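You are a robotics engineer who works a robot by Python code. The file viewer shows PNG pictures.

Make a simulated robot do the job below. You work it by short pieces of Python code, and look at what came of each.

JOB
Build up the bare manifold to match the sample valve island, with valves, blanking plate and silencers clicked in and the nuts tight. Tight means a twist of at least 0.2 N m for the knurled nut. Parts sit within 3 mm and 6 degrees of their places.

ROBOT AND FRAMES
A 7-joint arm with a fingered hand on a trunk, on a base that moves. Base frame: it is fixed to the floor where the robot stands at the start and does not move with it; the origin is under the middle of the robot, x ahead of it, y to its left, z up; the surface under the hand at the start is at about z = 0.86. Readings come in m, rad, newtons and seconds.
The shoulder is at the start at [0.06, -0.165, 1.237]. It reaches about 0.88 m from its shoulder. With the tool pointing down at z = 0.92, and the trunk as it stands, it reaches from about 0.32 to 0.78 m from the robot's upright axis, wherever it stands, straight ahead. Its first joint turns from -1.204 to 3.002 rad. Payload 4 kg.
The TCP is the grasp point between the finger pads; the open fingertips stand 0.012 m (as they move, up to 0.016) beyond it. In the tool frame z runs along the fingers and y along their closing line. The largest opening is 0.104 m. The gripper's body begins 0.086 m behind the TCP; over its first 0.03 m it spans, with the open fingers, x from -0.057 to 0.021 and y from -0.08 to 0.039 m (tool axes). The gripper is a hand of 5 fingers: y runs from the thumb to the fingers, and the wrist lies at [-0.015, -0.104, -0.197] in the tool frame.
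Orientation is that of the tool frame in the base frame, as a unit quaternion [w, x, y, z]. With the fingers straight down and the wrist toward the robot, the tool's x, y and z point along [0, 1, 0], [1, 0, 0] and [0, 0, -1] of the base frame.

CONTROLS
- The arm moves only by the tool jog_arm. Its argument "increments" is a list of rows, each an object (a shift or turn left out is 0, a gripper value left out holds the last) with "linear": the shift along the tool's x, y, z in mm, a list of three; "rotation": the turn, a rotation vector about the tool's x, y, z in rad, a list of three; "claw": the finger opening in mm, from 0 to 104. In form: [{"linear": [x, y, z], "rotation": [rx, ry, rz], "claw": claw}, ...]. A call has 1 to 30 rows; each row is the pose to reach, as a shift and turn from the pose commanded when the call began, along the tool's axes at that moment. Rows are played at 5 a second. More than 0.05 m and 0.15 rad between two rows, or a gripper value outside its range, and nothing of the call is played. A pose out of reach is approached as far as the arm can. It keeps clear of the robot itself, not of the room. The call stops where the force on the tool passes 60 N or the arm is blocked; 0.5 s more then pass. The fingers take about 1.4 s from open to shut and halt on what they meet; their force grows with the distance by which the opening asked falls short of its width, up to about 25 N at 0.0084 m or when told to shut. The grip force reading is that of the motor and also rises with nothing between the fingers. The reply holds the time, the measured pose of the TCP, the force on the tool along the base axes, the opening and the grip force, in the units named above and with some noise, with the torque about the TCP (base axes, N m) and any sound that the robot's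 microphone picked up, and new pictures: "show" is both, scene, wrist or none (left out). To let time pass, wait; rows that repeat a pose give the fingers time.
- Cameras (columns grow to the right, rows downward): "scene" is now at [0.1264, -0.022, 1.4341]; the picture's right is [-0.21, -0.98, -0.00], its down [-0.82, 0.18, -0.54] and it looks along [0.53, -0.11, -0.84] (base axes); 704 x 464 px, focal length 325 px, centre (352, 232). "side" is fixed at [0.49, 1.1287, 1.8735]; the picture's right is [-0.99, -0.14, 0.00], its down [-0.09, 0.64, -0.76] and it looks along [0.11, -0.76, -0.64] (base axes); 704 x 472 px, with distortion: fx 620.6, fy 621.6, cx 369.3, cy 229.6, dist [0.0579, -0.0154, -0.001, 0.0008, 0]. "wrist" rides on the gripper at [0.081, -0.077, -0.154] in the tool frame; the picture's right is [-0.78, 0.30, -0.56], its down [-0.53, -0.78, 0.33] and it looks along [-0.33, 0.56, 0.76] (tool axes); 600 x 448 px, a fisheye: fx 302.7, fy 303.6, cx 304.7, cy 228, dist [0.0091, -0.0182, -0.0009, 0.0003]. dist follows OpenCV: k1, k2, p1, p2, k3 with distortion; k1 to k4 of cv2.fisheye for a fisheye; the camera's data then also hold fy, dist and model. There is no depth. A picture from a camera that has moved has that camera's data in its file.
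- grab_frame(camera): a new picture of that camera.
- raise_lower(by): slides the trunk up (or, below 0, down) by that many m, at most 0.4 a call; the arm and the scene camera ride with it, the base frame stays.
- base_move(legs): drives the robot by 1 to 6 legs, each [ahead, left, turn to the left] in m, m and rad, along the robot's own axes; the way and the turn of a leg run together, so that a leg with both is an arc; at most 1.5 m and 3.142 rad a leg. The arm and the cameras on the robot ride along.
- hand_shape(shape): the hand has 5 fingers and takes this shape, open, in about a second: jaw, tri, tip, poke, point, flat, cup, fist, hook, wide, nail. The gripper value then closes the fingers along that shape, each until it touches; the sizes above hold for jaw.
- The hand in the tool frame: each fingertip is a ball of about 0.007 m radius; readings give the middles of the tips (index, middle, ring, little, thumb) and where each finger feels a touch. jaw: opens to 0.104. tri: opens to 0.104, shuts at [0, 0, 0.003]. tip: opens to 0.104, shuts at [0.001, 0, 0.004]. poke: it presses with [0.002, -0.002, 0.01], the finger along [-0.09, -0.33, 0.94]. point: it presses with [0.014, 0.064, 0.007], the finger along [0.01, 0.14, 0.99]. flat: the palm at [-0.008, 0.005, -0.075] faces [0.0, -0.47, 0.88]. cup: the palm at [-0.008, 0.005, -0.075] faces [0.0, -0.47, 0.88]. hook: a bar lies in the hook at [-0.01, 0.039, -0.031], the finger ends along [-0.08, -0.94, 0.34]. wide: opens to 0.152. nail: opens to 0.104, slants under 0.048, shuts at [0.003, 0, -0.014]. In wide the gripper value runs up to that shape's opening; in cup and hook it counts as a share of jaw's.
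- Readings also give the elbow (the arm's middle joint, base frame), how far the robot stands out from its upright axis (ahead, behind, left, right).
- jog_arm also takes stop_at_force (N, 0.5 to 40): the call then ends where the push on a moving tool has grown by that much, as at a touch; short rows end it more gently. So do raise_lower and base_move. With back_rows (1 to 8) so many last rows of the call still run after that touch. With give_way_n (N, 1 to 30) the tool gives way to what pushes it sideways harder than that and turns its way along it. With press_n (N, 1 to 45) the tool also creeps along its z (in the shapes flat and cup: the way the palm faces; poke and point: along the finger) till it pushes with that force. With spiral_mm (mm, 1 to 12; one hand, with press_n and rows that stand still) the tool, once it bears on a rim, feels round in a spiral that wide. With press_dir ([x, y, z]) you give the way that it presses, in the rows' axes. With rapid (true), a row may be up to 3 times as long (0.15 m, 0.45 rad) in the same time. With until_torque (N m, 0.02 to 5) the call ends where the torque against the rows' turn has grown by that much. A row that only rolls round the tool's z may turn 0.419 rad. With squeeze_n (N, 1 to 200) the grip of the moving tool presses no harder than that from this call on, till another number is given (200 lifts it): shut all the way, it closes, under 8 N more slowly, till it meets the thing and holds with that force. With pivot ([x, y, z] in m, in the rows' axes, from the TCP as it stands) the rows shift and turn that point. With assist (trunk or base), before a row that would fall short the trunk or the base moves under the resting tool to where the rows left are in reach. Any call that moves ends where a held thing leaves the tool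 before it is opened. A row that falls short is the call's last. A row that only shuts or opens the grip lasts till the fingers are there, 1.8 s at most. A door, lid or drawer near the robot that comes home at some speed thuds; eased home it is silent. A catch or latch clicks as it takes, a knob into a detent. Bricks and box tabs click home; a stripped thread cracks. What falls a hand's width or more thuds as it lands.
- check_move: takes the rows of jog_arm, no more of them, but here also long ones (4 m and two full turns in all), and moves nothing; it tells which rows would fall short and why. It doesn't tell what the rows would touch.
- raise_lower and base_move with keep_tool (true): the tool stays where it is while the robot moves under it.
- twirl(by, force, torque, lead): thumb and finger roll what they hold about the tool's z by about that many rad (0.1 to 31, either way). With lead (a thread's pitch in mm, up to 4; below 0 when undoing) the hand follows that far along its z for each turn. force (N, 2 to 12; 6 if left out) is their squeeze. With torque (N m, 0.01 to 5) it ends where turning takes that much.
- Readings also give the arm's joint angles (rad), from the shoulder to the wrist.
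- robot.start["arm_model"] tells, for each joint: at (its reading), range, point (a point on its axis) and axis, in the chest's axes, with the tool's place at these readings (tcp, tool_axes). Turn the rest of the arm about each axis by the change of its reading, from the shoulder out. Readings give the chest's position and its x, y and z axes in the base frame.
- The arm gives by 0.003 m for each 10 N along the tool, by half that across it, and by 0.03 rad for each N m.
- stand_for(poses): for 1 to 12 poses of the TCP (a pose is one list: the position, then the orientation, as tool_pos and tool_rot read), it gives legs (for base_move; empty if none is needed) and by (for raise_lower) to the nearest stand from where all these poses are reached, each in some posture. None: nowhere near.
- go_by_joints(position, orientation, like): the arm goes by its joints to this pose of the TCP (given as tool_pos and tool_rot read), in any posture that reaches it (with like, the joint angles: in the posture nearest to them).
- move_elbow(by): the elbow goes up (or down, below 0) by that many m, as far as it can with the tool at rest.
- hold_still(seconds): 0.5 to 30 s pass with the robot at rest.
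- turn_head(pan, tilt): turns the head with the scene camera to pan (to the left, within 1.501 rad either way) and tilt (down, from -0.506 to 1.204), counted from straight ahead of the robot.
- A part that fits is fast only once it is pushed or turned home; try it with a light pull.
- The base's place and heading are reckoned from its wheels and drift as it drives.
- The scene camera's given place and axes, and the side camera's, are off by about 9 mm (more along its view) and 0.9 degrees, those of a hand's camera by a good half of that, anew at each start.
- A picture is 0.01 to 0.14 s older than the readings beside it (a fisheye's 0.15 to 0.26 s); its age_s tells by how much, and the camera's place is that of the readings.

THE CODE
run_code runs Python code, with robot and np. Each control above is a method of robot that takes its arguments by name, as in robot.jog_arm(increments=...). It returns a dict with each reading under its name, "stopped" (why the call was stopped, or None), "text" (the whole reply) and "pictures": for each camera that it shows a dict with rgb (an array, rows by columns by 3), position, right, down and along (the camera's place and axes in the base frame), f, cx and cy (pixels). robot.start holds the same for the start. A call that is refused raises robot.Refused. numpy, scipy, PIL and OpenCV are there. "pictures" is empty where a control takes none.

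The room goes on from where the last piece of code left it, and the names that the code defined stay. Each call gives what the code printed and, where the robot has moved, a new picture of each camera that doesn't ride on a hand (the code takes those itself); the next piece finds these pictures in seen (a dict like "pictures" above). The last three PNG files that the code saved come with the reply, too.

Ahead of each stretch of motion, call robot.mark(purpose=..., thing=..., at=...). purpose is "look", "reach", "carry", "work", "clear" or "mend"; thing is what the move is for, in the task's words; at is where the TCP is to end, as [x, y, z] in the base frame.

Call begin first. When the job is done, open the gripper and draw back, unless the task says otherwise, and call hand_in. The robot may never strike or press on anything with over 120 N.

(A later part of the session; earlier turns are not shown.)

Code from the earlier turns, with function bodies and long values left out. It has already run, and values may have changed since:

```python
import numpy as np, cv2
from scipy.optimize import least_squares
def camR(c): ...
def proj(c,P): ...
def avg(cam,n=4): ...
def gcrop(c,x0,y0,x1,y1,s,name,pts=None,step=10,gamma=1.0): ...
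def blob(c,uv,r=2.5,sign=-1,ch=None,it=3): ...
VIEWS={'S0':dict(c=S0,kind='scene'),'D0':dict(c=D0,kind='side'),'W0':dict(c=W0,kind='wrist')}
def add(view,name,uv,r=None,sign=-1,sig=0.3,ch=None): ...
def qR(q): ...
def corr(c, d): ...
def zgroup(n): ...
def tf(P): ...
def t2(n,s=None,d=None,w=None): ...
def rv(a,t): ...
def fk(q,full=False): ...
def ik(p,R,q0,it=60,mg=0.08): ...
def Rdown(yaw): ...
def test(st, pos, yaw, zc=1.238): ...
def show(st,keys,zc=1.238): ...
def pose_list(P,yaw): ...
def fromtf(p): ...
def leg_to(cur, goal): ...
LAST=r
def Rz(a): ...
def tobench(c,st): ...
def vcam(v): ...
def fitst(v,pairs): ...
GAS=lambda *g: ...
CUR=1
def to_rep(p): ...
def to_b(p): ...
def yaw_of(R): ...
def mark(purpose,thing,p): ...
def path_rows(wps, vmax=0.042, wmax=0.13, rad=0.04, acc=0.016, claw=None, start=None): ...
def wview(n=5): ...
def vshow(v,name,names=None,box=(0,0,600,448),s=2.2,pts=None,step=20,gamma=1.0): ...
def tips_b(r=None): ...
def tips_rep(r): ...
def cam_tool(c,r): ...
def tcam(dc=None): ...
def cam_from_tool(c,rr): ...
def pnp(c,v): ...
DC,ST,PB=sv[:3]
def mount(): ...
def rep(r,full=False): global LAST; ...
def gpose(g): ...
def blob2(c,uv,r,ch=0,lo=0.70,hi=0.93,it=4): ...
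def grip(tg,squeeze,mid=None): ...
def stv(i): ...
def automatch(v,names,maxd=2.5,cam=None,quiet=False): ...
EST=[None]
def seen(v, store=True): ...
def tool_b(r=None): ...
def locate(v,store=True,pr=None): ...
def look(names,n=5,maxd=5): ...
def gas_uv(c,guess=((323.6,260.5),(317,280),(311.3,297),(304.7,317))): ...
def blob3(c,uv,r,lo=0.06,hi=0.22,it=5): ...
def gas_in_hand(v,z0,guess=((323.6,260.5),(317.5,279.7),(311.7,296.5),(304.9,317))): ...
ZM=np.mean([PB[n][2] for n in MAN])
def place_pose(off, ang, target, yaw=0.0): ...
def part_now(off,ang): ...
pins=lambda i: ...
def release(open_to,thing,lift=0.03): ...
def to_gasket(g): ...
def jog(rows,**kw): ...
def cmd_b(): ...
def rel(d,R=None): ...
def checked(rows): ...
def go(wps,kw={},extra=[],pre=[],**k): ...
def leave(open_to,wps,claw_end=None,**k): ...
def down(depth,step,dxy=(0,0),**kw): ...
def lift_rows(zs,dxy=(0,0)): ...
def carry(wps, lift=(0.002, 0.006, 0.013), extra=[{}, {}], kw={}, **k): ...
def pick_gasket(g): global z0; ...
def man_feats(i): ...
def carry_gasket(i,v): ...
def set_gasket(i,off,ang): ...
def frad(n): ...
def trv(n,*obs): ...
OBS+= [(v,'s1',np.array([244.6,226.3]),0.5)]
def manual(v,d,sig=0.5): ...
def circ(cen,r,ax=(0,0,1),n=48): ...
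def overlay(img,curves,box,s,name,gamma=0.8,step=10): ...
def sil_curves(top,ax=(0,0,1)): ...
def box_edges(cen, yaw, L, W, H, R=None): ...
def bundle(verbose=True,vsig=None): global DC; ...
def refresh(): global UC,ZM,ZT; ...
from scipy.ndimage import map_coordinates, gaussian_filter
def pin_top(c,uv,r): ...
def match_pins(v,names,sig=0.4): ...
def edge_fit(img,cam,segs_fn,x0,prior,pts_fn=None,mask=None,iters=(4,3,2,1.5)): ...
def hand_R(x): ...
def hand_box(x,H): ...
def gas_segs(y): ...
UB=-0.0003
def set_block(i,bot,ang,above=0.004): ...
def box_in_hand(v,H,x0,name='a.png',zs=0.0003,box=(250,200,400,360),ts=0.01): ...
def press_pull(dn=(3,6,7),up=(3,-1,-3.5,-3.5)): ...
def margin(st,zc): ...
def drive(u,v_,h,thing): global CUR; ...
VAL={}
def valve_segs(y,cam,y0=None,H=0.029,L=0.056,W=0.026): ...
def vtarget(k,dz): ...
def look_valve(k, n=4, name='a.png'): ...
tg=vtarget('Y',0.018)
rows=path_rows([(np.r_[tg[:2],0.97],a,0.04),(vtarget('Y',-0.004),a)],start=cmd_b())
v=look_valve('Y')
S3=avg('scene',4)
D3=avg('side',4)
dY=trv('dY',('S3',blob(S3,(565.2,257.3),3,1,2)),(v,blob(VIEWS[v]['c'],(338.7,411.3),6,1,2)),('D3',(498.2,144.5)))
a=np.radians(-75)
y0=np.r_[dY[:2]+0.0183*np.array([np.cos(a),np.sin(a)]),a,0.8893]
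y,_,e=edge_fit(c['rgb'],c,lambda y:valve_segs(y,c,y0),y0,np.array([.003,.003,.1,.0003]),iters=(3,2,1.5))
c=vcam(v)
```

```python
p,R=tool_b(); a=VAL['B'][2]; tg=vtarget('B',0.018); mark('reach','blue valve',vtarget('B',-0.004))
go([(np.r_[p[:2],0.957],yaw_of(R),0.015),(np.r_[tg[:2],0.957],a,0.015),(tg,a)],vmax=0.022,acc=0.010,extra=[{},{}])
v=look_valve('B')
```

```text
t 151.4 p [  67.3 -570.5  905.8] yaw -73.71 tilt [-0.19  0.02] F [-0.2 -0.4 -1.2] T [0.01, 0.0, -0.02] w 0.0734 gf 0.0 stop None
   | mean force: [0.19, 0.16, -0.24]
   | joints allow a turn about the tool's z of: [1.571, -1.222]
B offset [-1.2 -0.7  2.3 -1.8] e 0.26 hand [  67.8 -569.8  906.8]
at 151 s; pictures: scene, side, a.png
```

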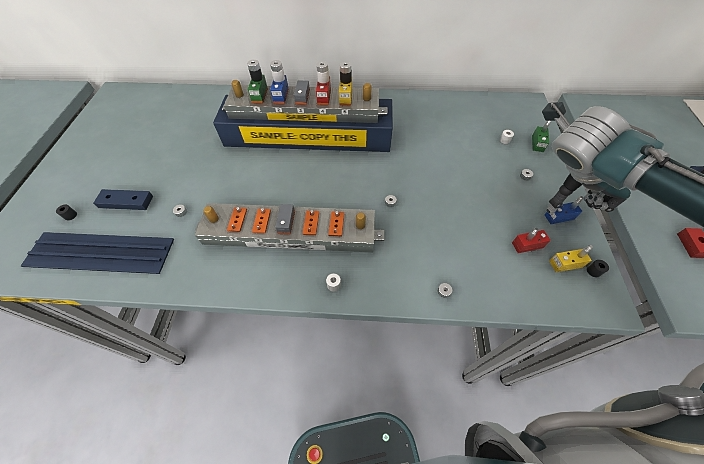

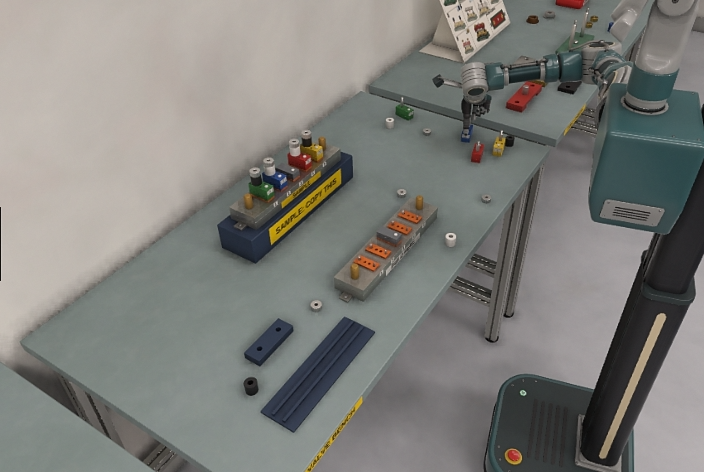

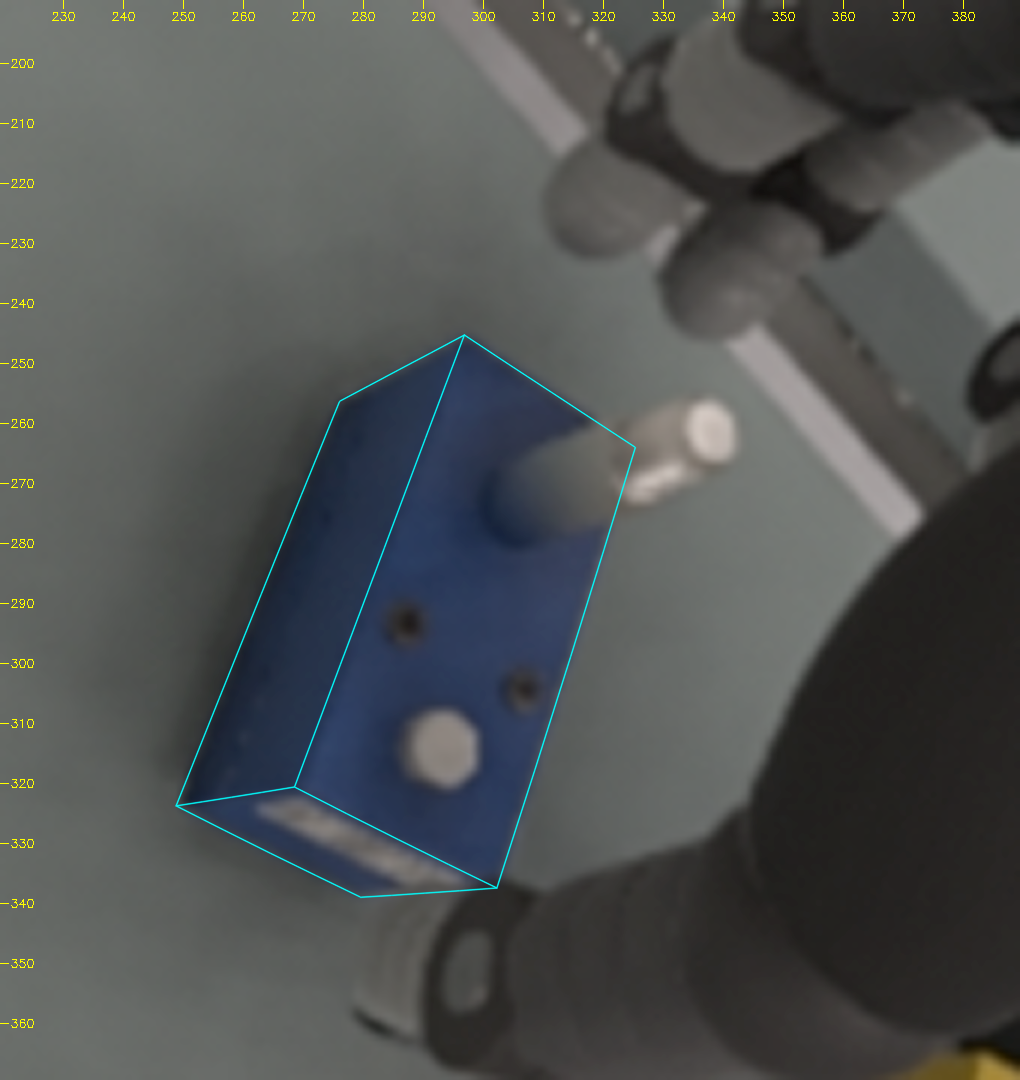

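```python
HV=0.0292
def pick_valve(k):
    a=VAL[k][2]; tg=vtarget(k,-0.005)
    go([(tg+[0,0,0.016],a,0.005),(tg,a)],vmax=0.009,acc=0.006,extra=[{'claw':63},{'claw':0}],kw=dict(squeeze_n=14))
    assert 0.046<LAST['width']<0.057
    v=wview(4); x=box_in_hand(v,HV,[0,-0.003,-0.0045],name='c.png',zs=0.0007,ts=0.003); return x
def carry_valve(k,i,x,mid=[],thing='valve'):
    p,R=tool_b(); bot=x[:3]+[0,0,HV]; tp,tR=place_pose(bot,0,(UB,stv(i),ZM+0.0135+0.007))
    mark('carry',thing,tp-[0,0,0.0155])
    carry([(np.r_[p[:2],0.985],yaw_of(R),0.035)]+mid+[(np.r_[tp[:2],0.985],tR,0.03),(tp,tR)],acc=0.012,lift=(0.003,0.009))
    assert not LAST['stopped']
    return wview(5)
x0=pick_valve('B')
v=carry_valve('B',2,x0,mid=[((0.01,-0.06,0.985),0,0.05)],thing='blue valve')
vshow(v,'b.png',['q1r','q1f','cRL'],box=(120,150,380,370),s=4,gamma=0.7)
match_pins(v,['q1r','q1f'])
x=box_in_hand(v,HV,x0[:3]); bot=x[:3]+hand_R(x)@[0,0,HV]; print(part_now(bot,x[3]),UB,stv(2))
```

```text
t 154.4 p [  68.3 -570.8  883.9] yaw -73.95 tilt [-0.11  0.08] F [-0.1 -0.3 -0.3] T [-0.03, -0.02, 0.01] w 0.051 gf 14.2 stop None
   | mean force: [0.13, 0.21, -0.06]
   | touch: [[0.0088, 0.025, 0.0044], [-0.0091, 0.0245, 0.0042], -, -, [0.0002, -0.0311, 0.0031]]
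   | joints allow a turn about the tool's z of: [1.571, -1.222]
box in hand [-0.87 -3.84 -3.78] yaw -0.40 tilt [0.02 0.74] n 96 med 0.16
t 159.5 p [  0.8  52.5 939.9] yaw 0.08 tilt [-0.12  0.11] F [-0.5 -0.  -1.1] T [0.01, 0.01, 0.01] w 0.0479 gf 13.7 stop None
   | mean force: [0.18, 0.36, -1.21]
   | touch: [[0.009, 0.0249, 0.0035], [-0.0086, 0.0244, 0.0039], -, -, [0.0001, -0.0317, 0.0035]]
   | joints allow a turn about the tool's z of: [1.571, -4.014]
W49 seen [  1.5  50.1 939.3] yaw 0.06 tilt [-0.1   0.09] n 2 rms 0.10 d [ 2.  -0.3  1.   0.   0.6  0.2]
{'q1r': [240.1, 231.5], 'q1f': [214.1, 284.5]}
box in hand [-1.16 -3.69 -3.78] yaw 0.96 tilt [-1.47  2.22] n 105 med 0.13
(array([-0.0015,  0.0501,  0.9139]), np.float64(1.0270700802026806)) -0.0003 0.0500526209322036
at 160 s; pictures: scene, side, c.png, b.png, a.png
```

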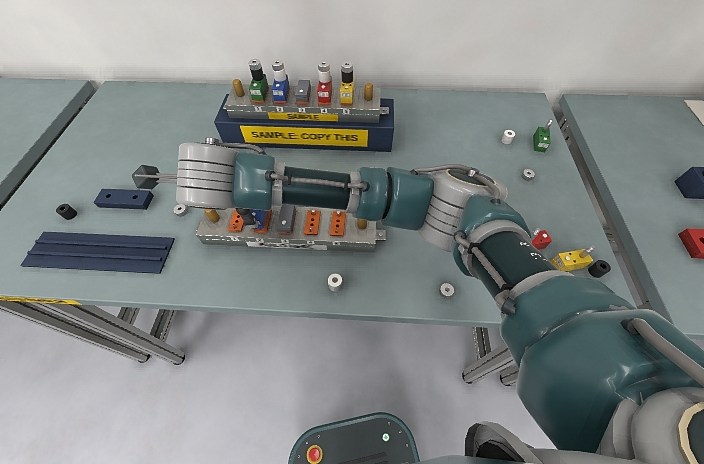

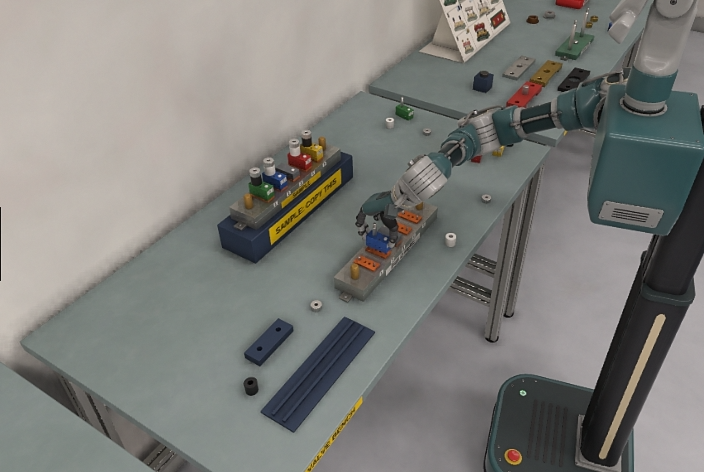

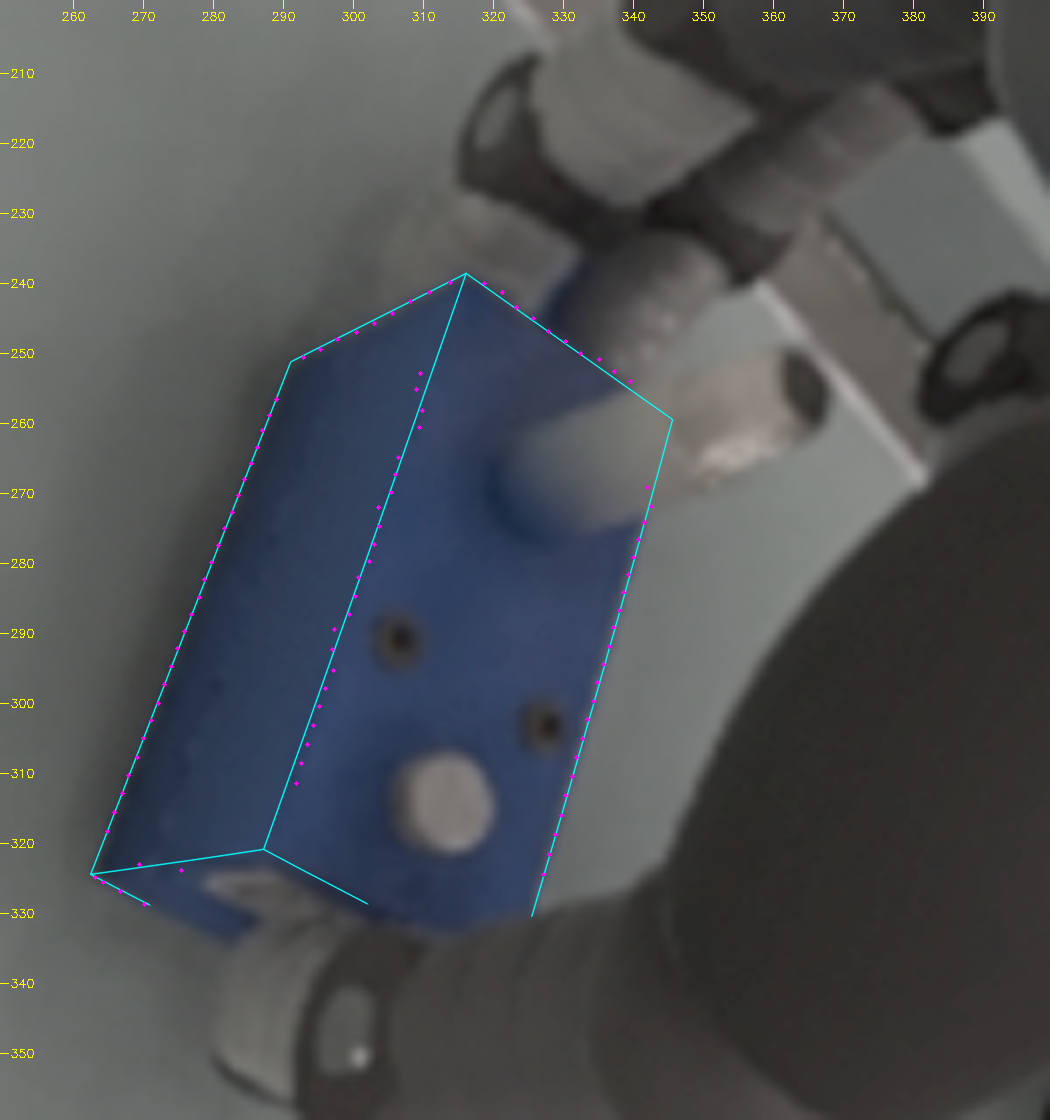

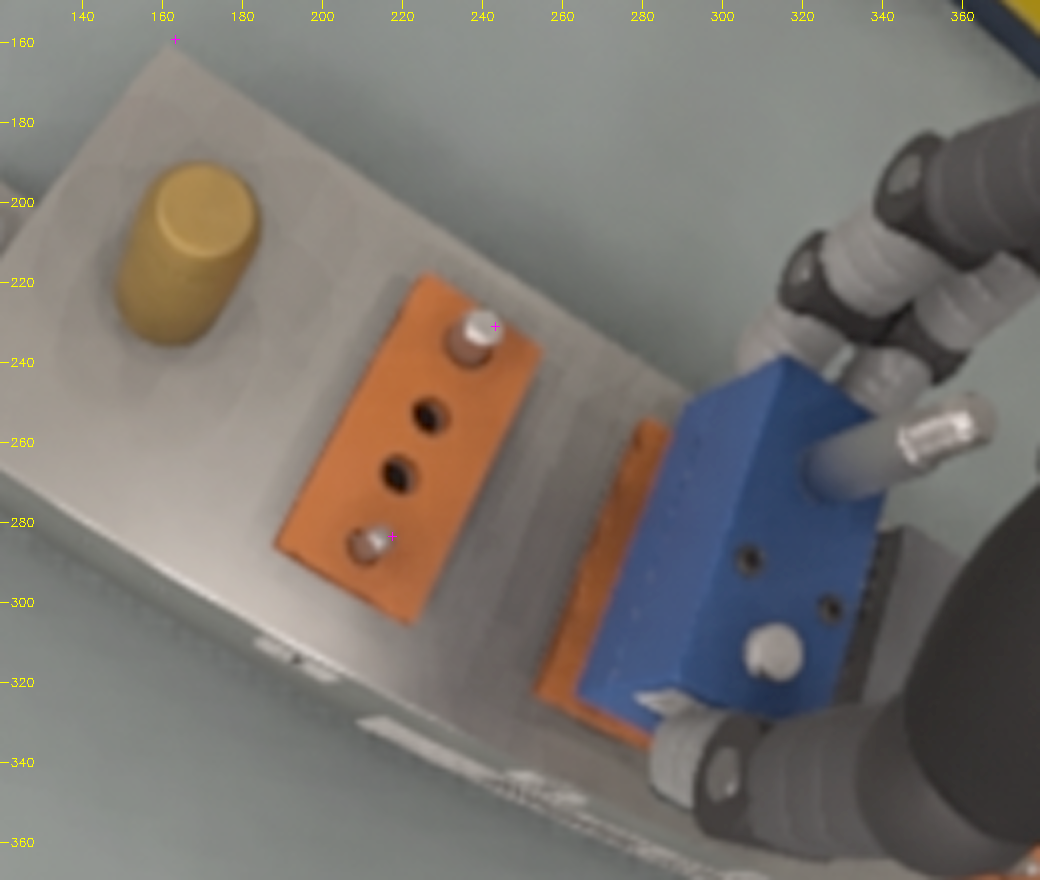

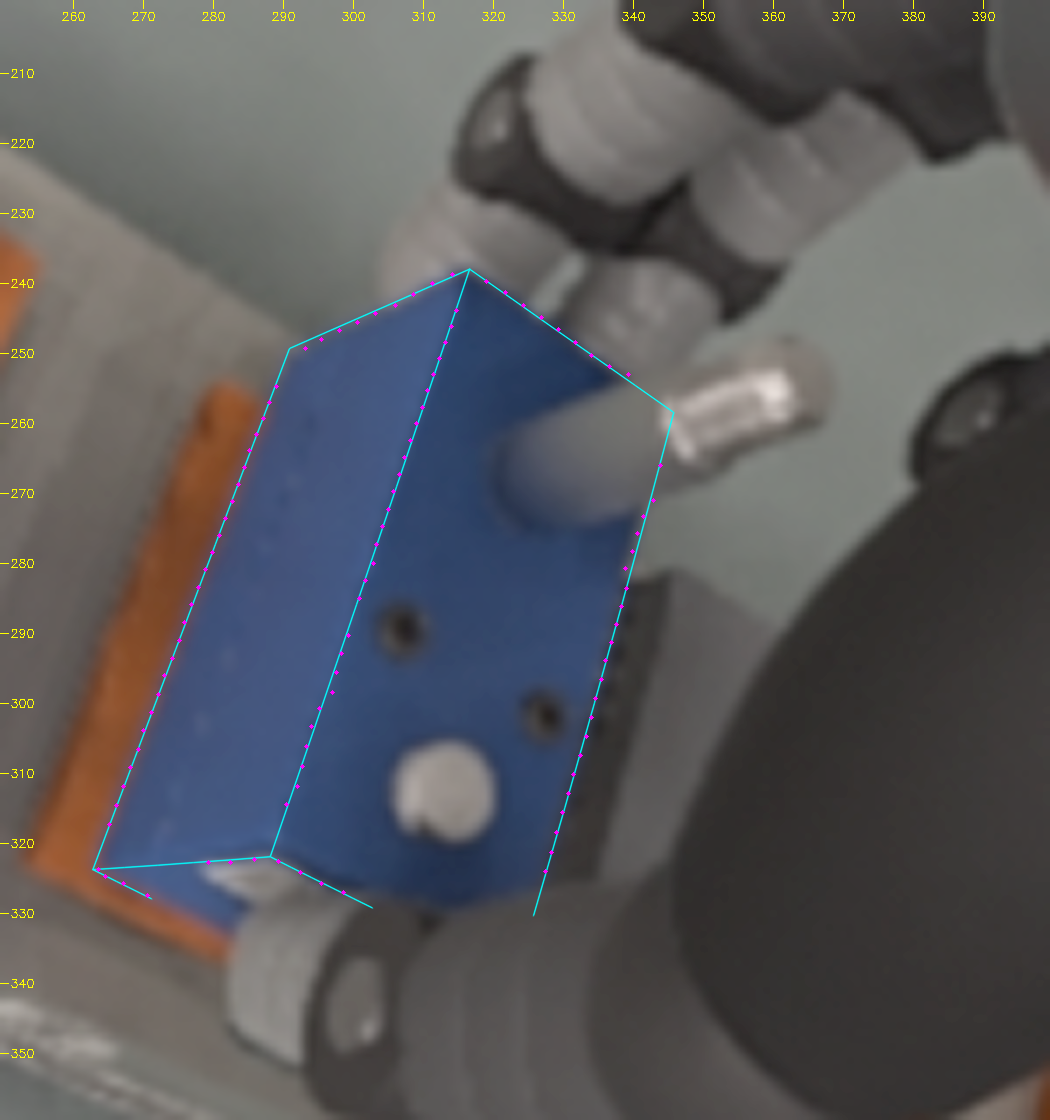

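```python
manual(v,{'cRL':(161.3,160.3)},0.6); locate(v)
c=vcam('W47'); y0=np.r_[VAL['B'],0.0295,0.056,0.026]
y,pts,e=edge_fit(c['rgb'],c,lambda y:valve_segs(y[:4],c,y0[:4],*y[4:]),y0+[-0.0012,-0.0007,0,0,0,0,0],np.array([.003,.003,.05,.0001,.002,.002,.002]),iters=(3,2,1.5)); print(y,e)
for H,z_ in ((0.030,-0.0045),(0.031,-0.0045),(0.031,-0.0055)):
    x=box_in_hand(v,H,[-0.001,-0.0037,z_],zs=0.0001); bot=x[:3]+hand_R(x)@[0,0,H]; print(H,bot,part_now(bot,x[3]))
```

```text
W49 seen [  1.2  50.3 940.1] yaw 0.10 tilt [-0.11  0.1 ] n 3 rms 0.34 d [ 2.2 -0.4  0.1  0.2  0.2 -0.2]
[ 0.0666 -0.5677 -1.281   0.8893  0.0303  0.0552  0.025 ] 0.1183433601693267
box in hand [-1.5  -3.4  -3.25] yaw 1.14 tilt [-1.9   1.65] n 108 med 0.12
0.03 [-0.0006 -0.0024  0.0267] (array([-0.0013,  0.0498,  0.9134]), np.float64(1.2406601549651322))
box in hand [-1.96 -2.99 -2.5 ] yaw 1.42 tilt [-2.41  0.95] n 108 med 0.15
0.031 [-0.0014 -0.0017  0.0285] (array([-0.0006,  0.049 ,  0.9116]), np.float64(1.521190200972267))
box in hand [-1.97 -2.97 -2.46] yaw 1.44 tilt [-2.43  0.96] n 108 med 0.14
0.031 [-0.0014 -0.0017  0.0285] (array([-0.0005,  0.0489,  0.9116]), np.float64(1.538644498359857))
at 160 s; pictures: a.png
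```

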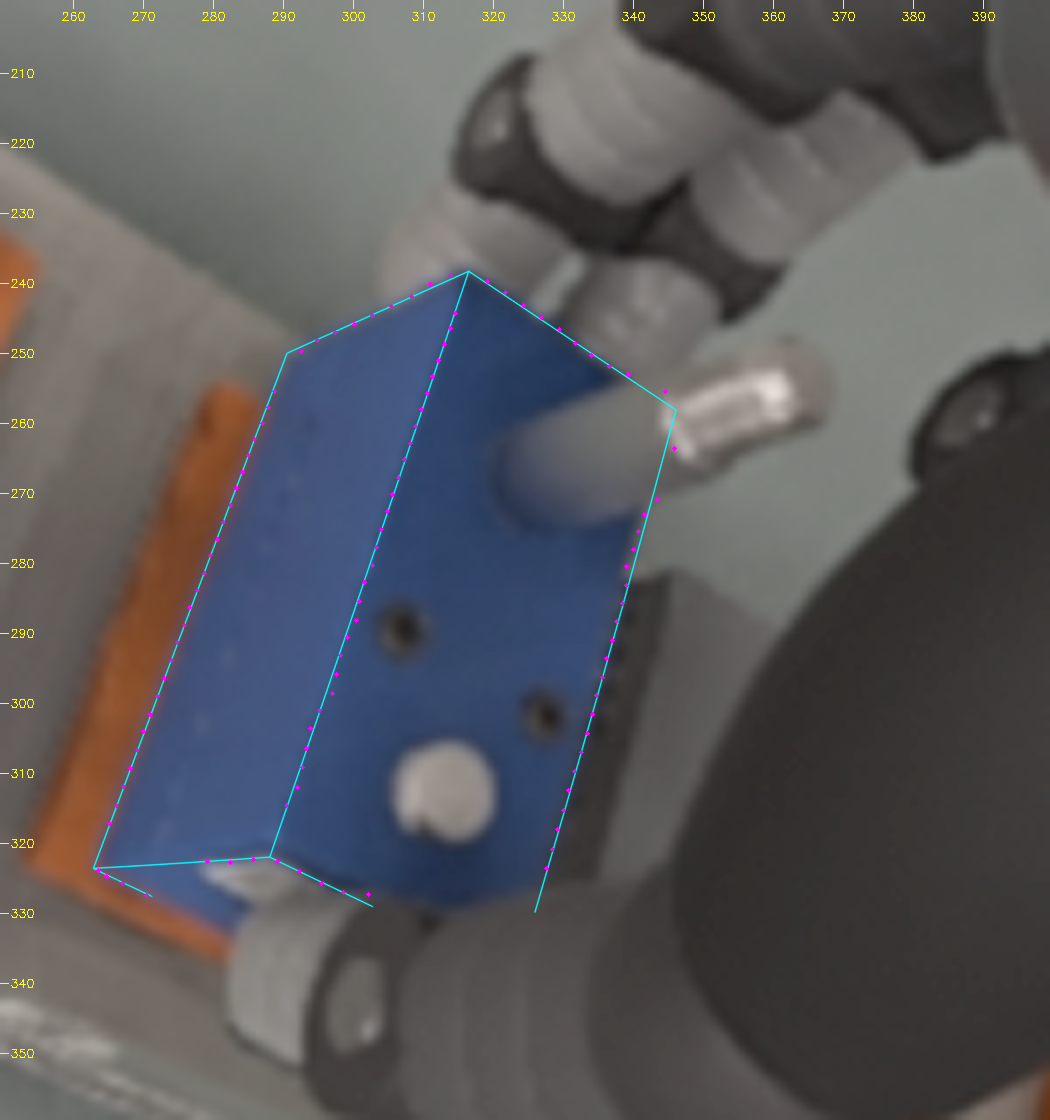

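```python
def edge_fit(img,cam,segs_fn,x0,prior,pts_fn=None,mask=None,iters=(4,3,2,1.5),sig=0.9):
    im=gaussian_filter(img.astype(float),(0.6,0.6,0)); x=np.array(x0,float); x0=np.array(x0,float)
    for w in iters:
        S=segs_fn(x); obs=[]
        for k,(a,b) in enumerate(S):
            n=max(3,int(np.linalg.norm(proj(cam,a)-proj(cam,b))/3))
            for t in np.linspace(0.08,0.92,n):
                P=a+(b-a)*t; q=proj(cam,[P,P+(b-a)*0.01]); d=q[1]-q[0]; d/=np.linalg.norm(d); nn=np.array([-d[1],d[0]])
                if mask is not None and mask(q[0]): continue
                ss=np.arange(-w-1,w+1.01,0.25); pr=0
                for o in(-1,0,1):
                    pp=q[0]+ss[:,None]*nn+o*d; pr=pr+np.stack([map_coordinates(im[:,:,ch],[pp[:,1],pp[:,0]],order=1) for ch in range(3)],1)/3
                gr=np.linalg.norm(pr[4:]-pr[:-4],axis=1); sm=ss[2:-2]; j=np.argmax(gr)
                if j<2 or j>len(gr)-3 or gr[j]<2.0: continue
                lo,hi=max(0,j-4),min(len(gr),j+5); ww=np.clip(gr[lo:hi]-0.7*gr[j],0,None); s0=(ww*sm[lo:hi]).sum()/ww.sum()
                obs.append((k,t,q[0]+s0*nn,nn,min(1,gr[j]/8)))
        O=np.array([o[2] for o in obs]);N=np.array([o[3] for o in obs]);Wt=np.array([o[4] for o in obs])
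        def raw(y):
            S=segs_fn(y); return ((proj(cam,np.array([S[k][0]+(S[k][1]-S[k][0])*t for k,t,_,_,_ in obs]))-O)*N).sum(1)
        def res(y):
            e=raw(y)*Wt; sc=max(0.5,w/3); e=np.sign(e)*sc*np.sqrt(np.log1p((e/sc)**2))
            r=[e/sig,(y-x0)/prior]
            if pts_fn: r.append(pts_fn(y))
            return np.concatenate(r)
        x=least_squares(res,x,x_scale=prior).x
    return x,O,np.median(np.abs(raw(x)))
BL,BW,HV=0.0556,0.0253,0.0303
x0=box_in_hand('W48',HV,[0,-0.004,-0.0044],name='c.png',zs=0.0005,ts=0.002)
x=box_in_hand(v,HV,x0,zs=0.0003,ts=0.008); bot=x[:3]+hand_R(x)@[0,0,HV]; print(bot,part_now(bot,x[3]))
```

```text
box in hand [-0.38 -3.97 -4.61] yaw -0.22 tilt [-0.    0.02] n 94 med 0.14
box in hand [-0.42 -3.6  -4.75] yaw 0.56 tilt [-0.25  0.77] n 107 med 0.25
[-0.     -0.0035  0.0255] (array([-0.0023,  0.0504,  0.9146]), np.float64(0.6522834535494815))
at 160 s; pictures: c.png, a.png
```

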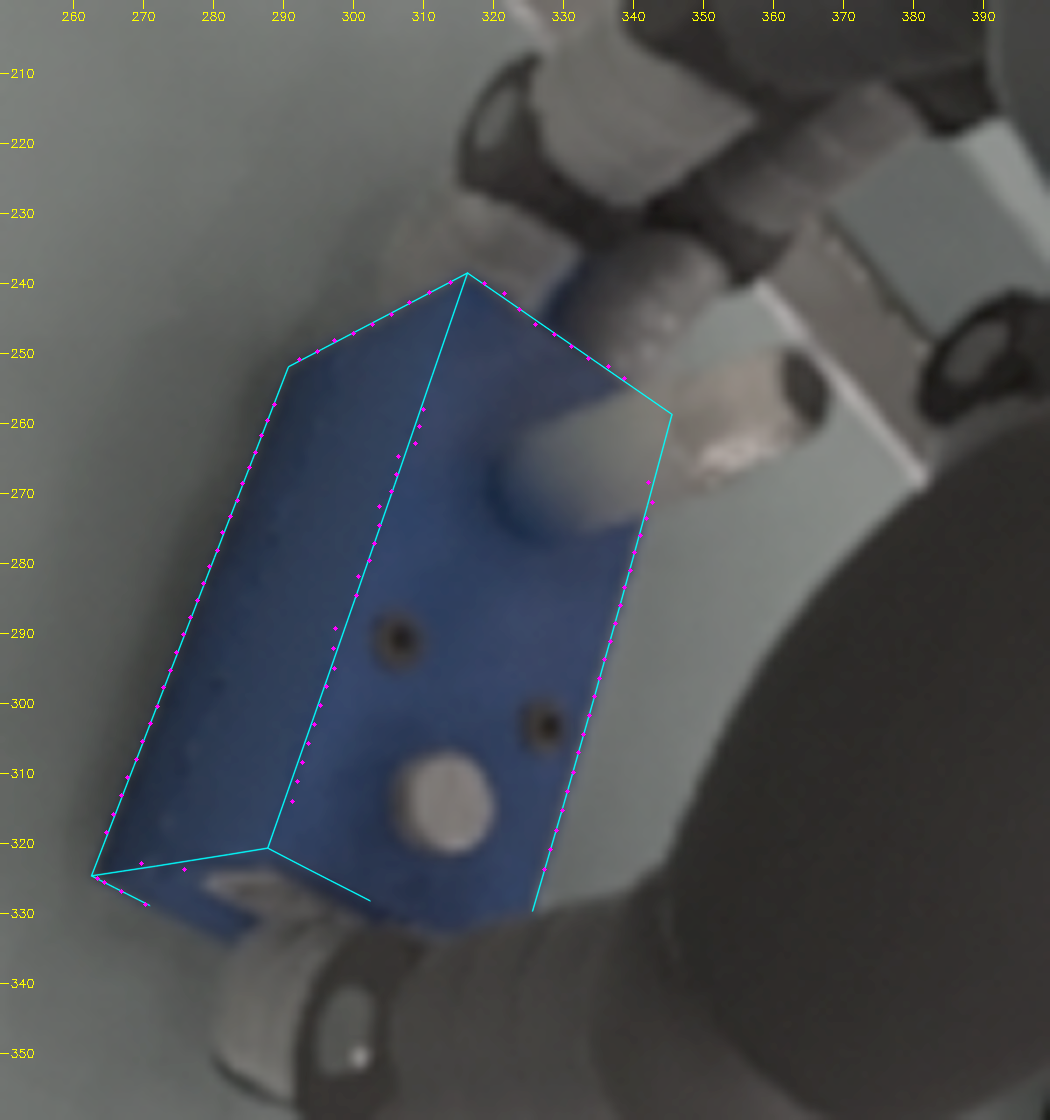

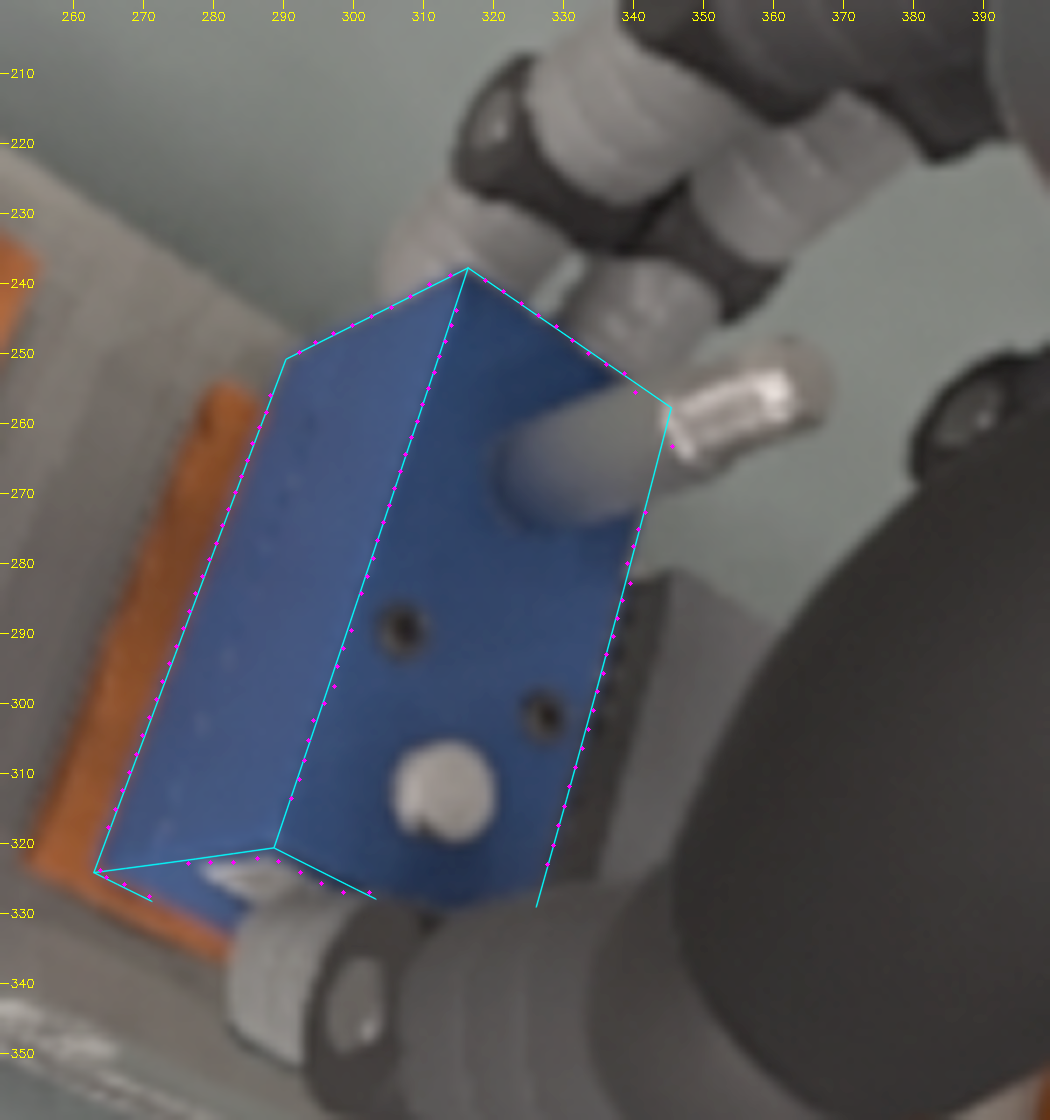

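```python
_hb=hand_box
def hand_box(x,H):
    S=_hb(x,H); return [S[i] for i in(0,1,2,3,4,6)]
x=box_in_hand(v,HV,x0,zs=0.0003,ts=0.008); bot=x[:3]+hand_R(x)@[0,0,HV]; print(bot,part_now(bot,x[3]))
h=set_block(2,bot,x[3],above=0.003)
v=wview(3); match_pins(v,['q1r','q1f']); x=box_in_hand(v,HV,x,zs=0.0005,ts=0.008); bot=x[:3]+hand_R(x)@[0,0,HV]; print(bot,part_now(bot,x[3]),ZM)
```

```text
box in hand [-0.45 -3.34 -4.68] yaw 0.27 tilt [-0.    0.77] n 97 med 0.22
[-0.     -0.0033  0.0256] (array([-0.0022,  0.0503,  0.9145]), np.float64(0.3623725621065979))
t 161.4 p [  3.2  50.6 925.2] yaw -0.28 tilt [ 0.3  -0.18] F [-0.5 -0.4  2.6] T [0.0, 0.04, 0.01] w 0.0479 gf 13.6 stop None
   | touch: [[0.0079, 0.0241, 0.0032], [-0.0083, 0.0241, 0.004], -, -, [0.0001, -0.0321, 0.0037]]
   | joints allow a turn about the tool's z of: [1.745, -4.014]
bottom over manifold 4.314647857039833
W50 seen [  4.7  49.3 925.2] yaw -0.30 tilt [ 0.3 -0.2] n 2 rms 0.10 d [ 1.8  0.4  1.6 -0.3  0.5  0.1]
{'q1r': [245.3, 227.7], 'q1f': [218.0, 284.8]}
box in hand [-0.5  -3.27 -4.64] yaw 0.65 tilt [-0.07  0.76] n 95 med 0.18
[-0.0001 -0.0032  0.0257] (array([0.0016, 0.0491, 0.8995]), np.float64(0.34857179482705314)) 0.8952674449656796
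at 161 s; pictures: scene, side, a.png
```

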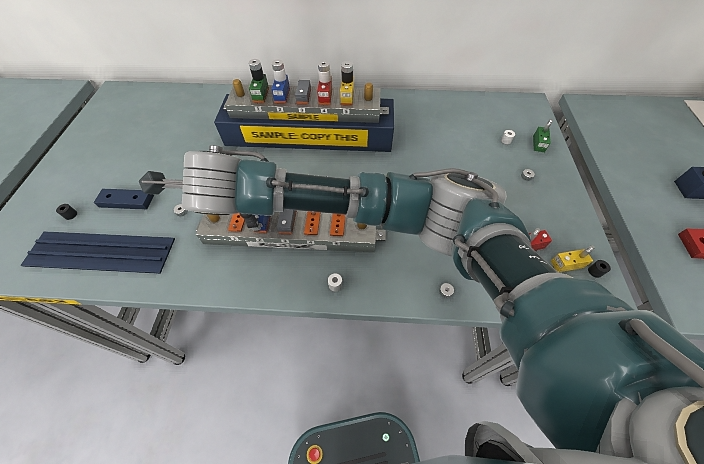

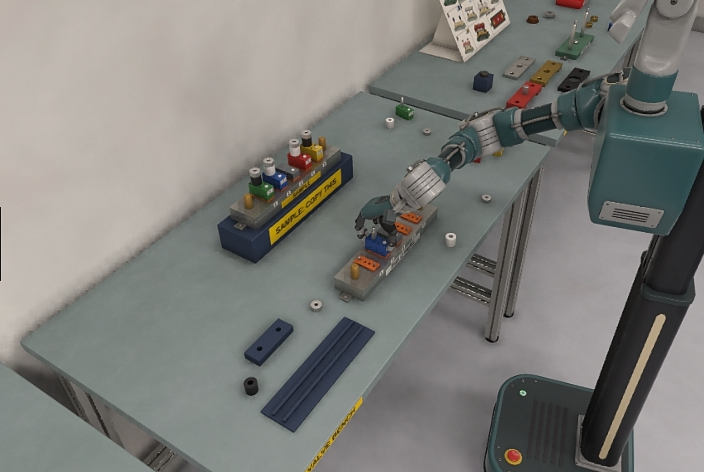

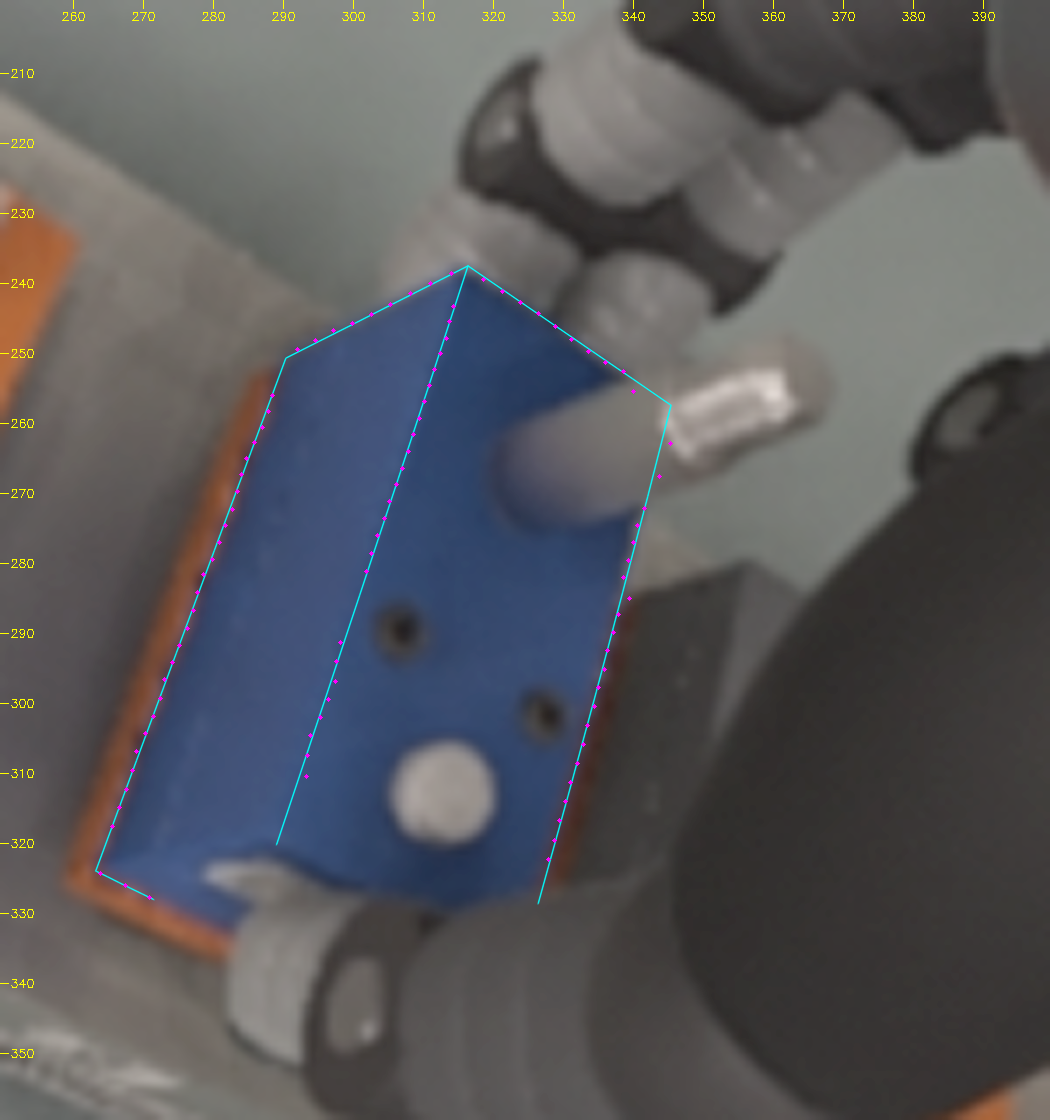

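```python
mark('work','blue valve',tool_b()[0])
jog([{'linear':[0,0,z]} for z in (3,5.5,7,7)])
v=wview(3); match_pins(v,['q1r','q1f']); x=box_in_hand(v,HV,x,zs=0.0005,ts=0.008); bot=x[:3]+hand_R(x)@[0,0,HV]; print(bot,part_now(bot,x[3]),ZM)
```

```text
t 162.4 p [  3.6  51.  925.1] yaw -0.44 tilt [ 0.32 -0.08] F [-0.5 -0.3 11.3] T [0.04, 0.1, 0.0] w 0.0481 gf 14.0 stop None
   | touch: [[0.0083, 0.0246, 0.0038], [-0.0078, 0.024, 0.0041], -, -, [-0.0012, -0.0327, 0.0035]]
   | joints allow a turn about the tool's z of: [1.745, -4.014]
   | heard: snap
W51 seen [  4.3  49.8 923.7] yaw -0.46 tilt [ 0.33 -0.09] n 2 rms 0.11 d [ 1.4 -0.3  1.5 -0.   0.5  0.2]
{'q1r': [246.9, 227.1], 'q1f': [219.9, 284.6]}
box in hand [-1.23 -3.19 -4.72] yaw 0.91 tilt [-0.11  0.51] n 96 med 0.19
[-0.001  -0.0031  0.0256] (array([0.0013, 0.0488, 0.8981]), np.float64(0.4482785030302583)) 0.8952674449656796
at 162 s; pictures: scene, side, a.png
```

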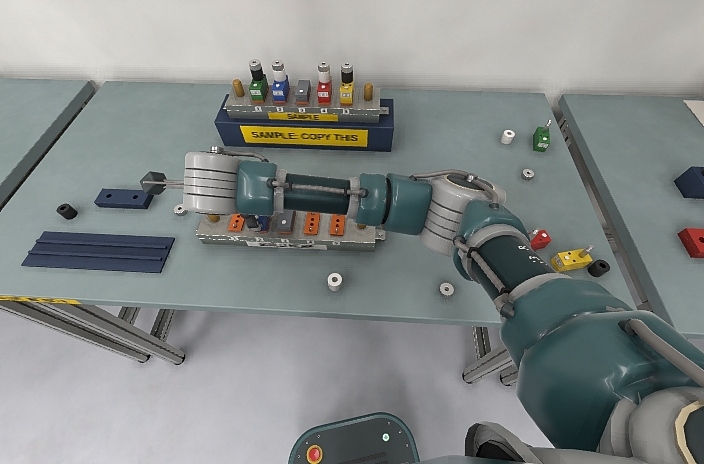

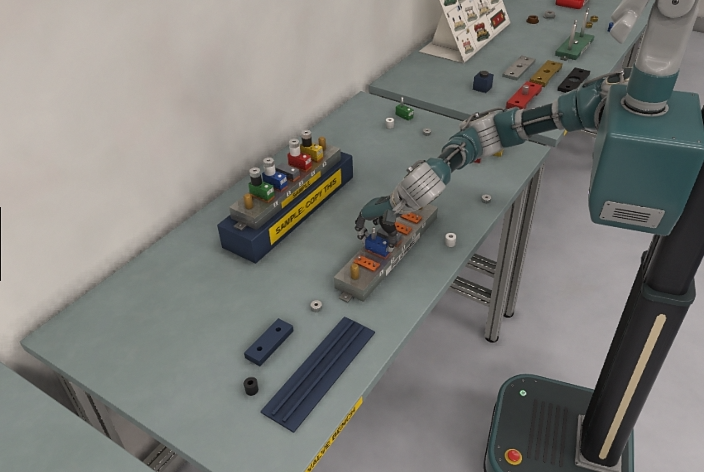

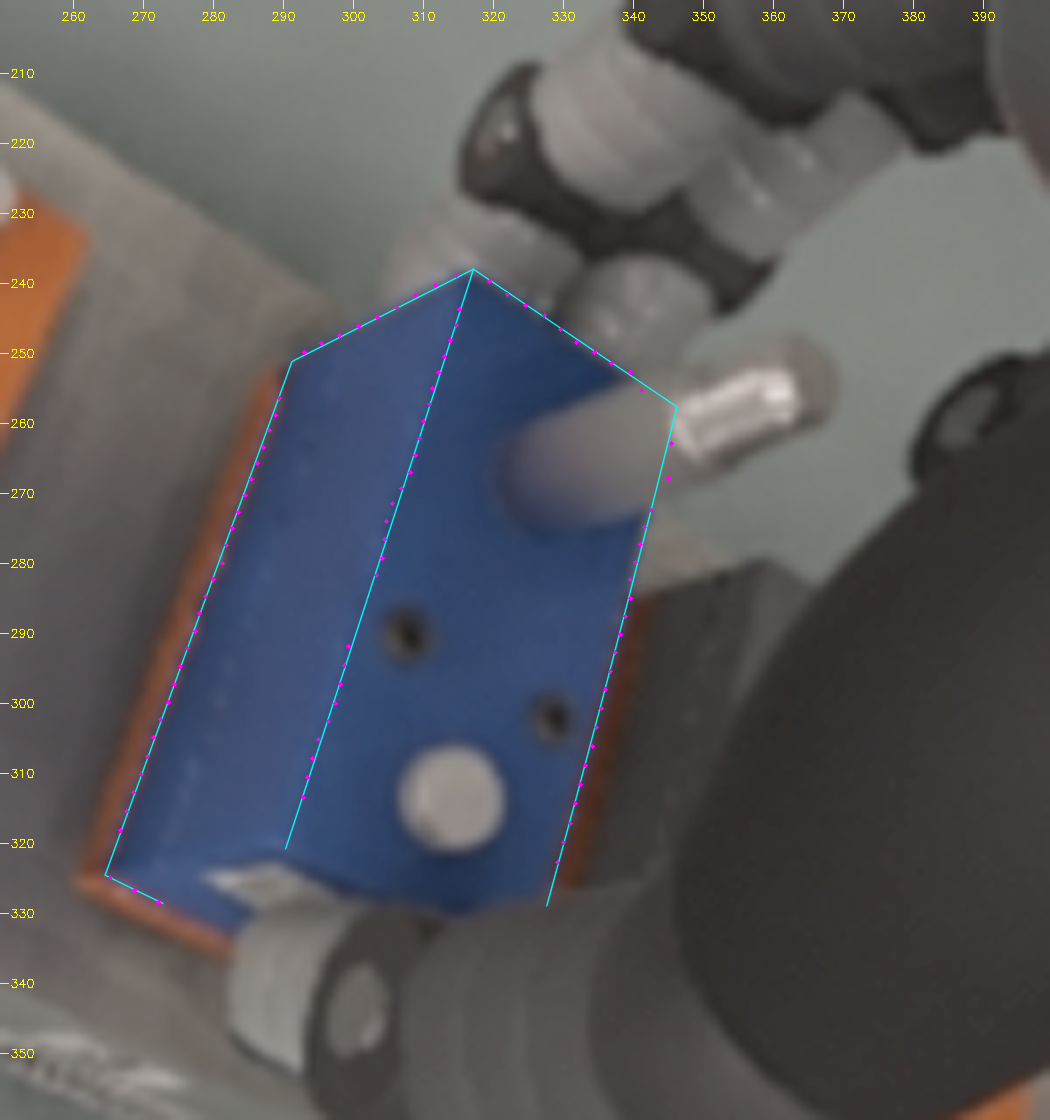

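```python
jog([{'linear':[0,0,-z]} for z in (4,8,10.5,11.5,11.5)])
ME=np.array([0.039,-0.039,0.1743,-0.1743])
def man_segs(m,v0,v1):
    z=ZM; S=[(np.array([m[0],v0,z]),np.array([m[0],v1,z])),(np.array([m[1],v0,z]),np.array([m[1],v1,z]))]
    if v1>0.17: S.append((np.array([-0.038,m[2],z]),np.array([0.038,m[2],z])))
    return S
for v_,v0 in (('W12',-0.07),('W13',-0.07),('W17',-0.02),('W21',0.03),('W25',0.08),('W33',-0.12),('W43',0.03)):
    c=vcam(v_); v1=min(0.1742,v0+0.15)
    m,pts,e=edge_fit(c['rgb'],c,lambda m:man_segs(m,v0,v1),ME[:3],np.array([.002]*3),iters=(3,2)); print(v_,m*1000,len(pts),e)
c=vcam('W51'); im=overlay(c,[proj(c,np.linspace(a,b,20)) for a,b in man_segs(ME,0.07,0.1742)],(60,100,340,360),4.5,'a.png')
```

```text
t 163.5 p [  4.6  51.9 926.7] yaw -0.20 tilt [ 0.25 -0.22] F [-0.9 -1.  -7.7] T [-0.01, -0.05, 0.06] w 0.0477 gf 13.8 stop None
   | touch: [[0.007, 0.0238, 0.0043], [-0.0088, 0.0238, 0.0039], -, -, [0.0, -0.0322, 0.0029]]
   | joints allow a turn about the tool's z of: [1.745, -4.014]
W12 [ 39.8529 -39.9532 174.3   ] 145 0.08854670112989808
W13 [ 39.8853 -40.0015 174.3   ] 152 0.081884611765841
W17 [ 39.7655 -39.8674 174.3   ] 149 0.07868997865399402
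W21 [ 39.7901 -39.8456 174.2972] 181 0.09478793021448376
W25 [ 39.5771 -39.8123 174.2976] 135 0.09063018900594993
W33 [ 39.9769 -39.8963 174.3   ] 135 0.09627174524636882
W43 [ 39.6471 -39.7462 174.0532] 172 0.09339285925443797
at 164 s; pictures: scene, side, a.png
```

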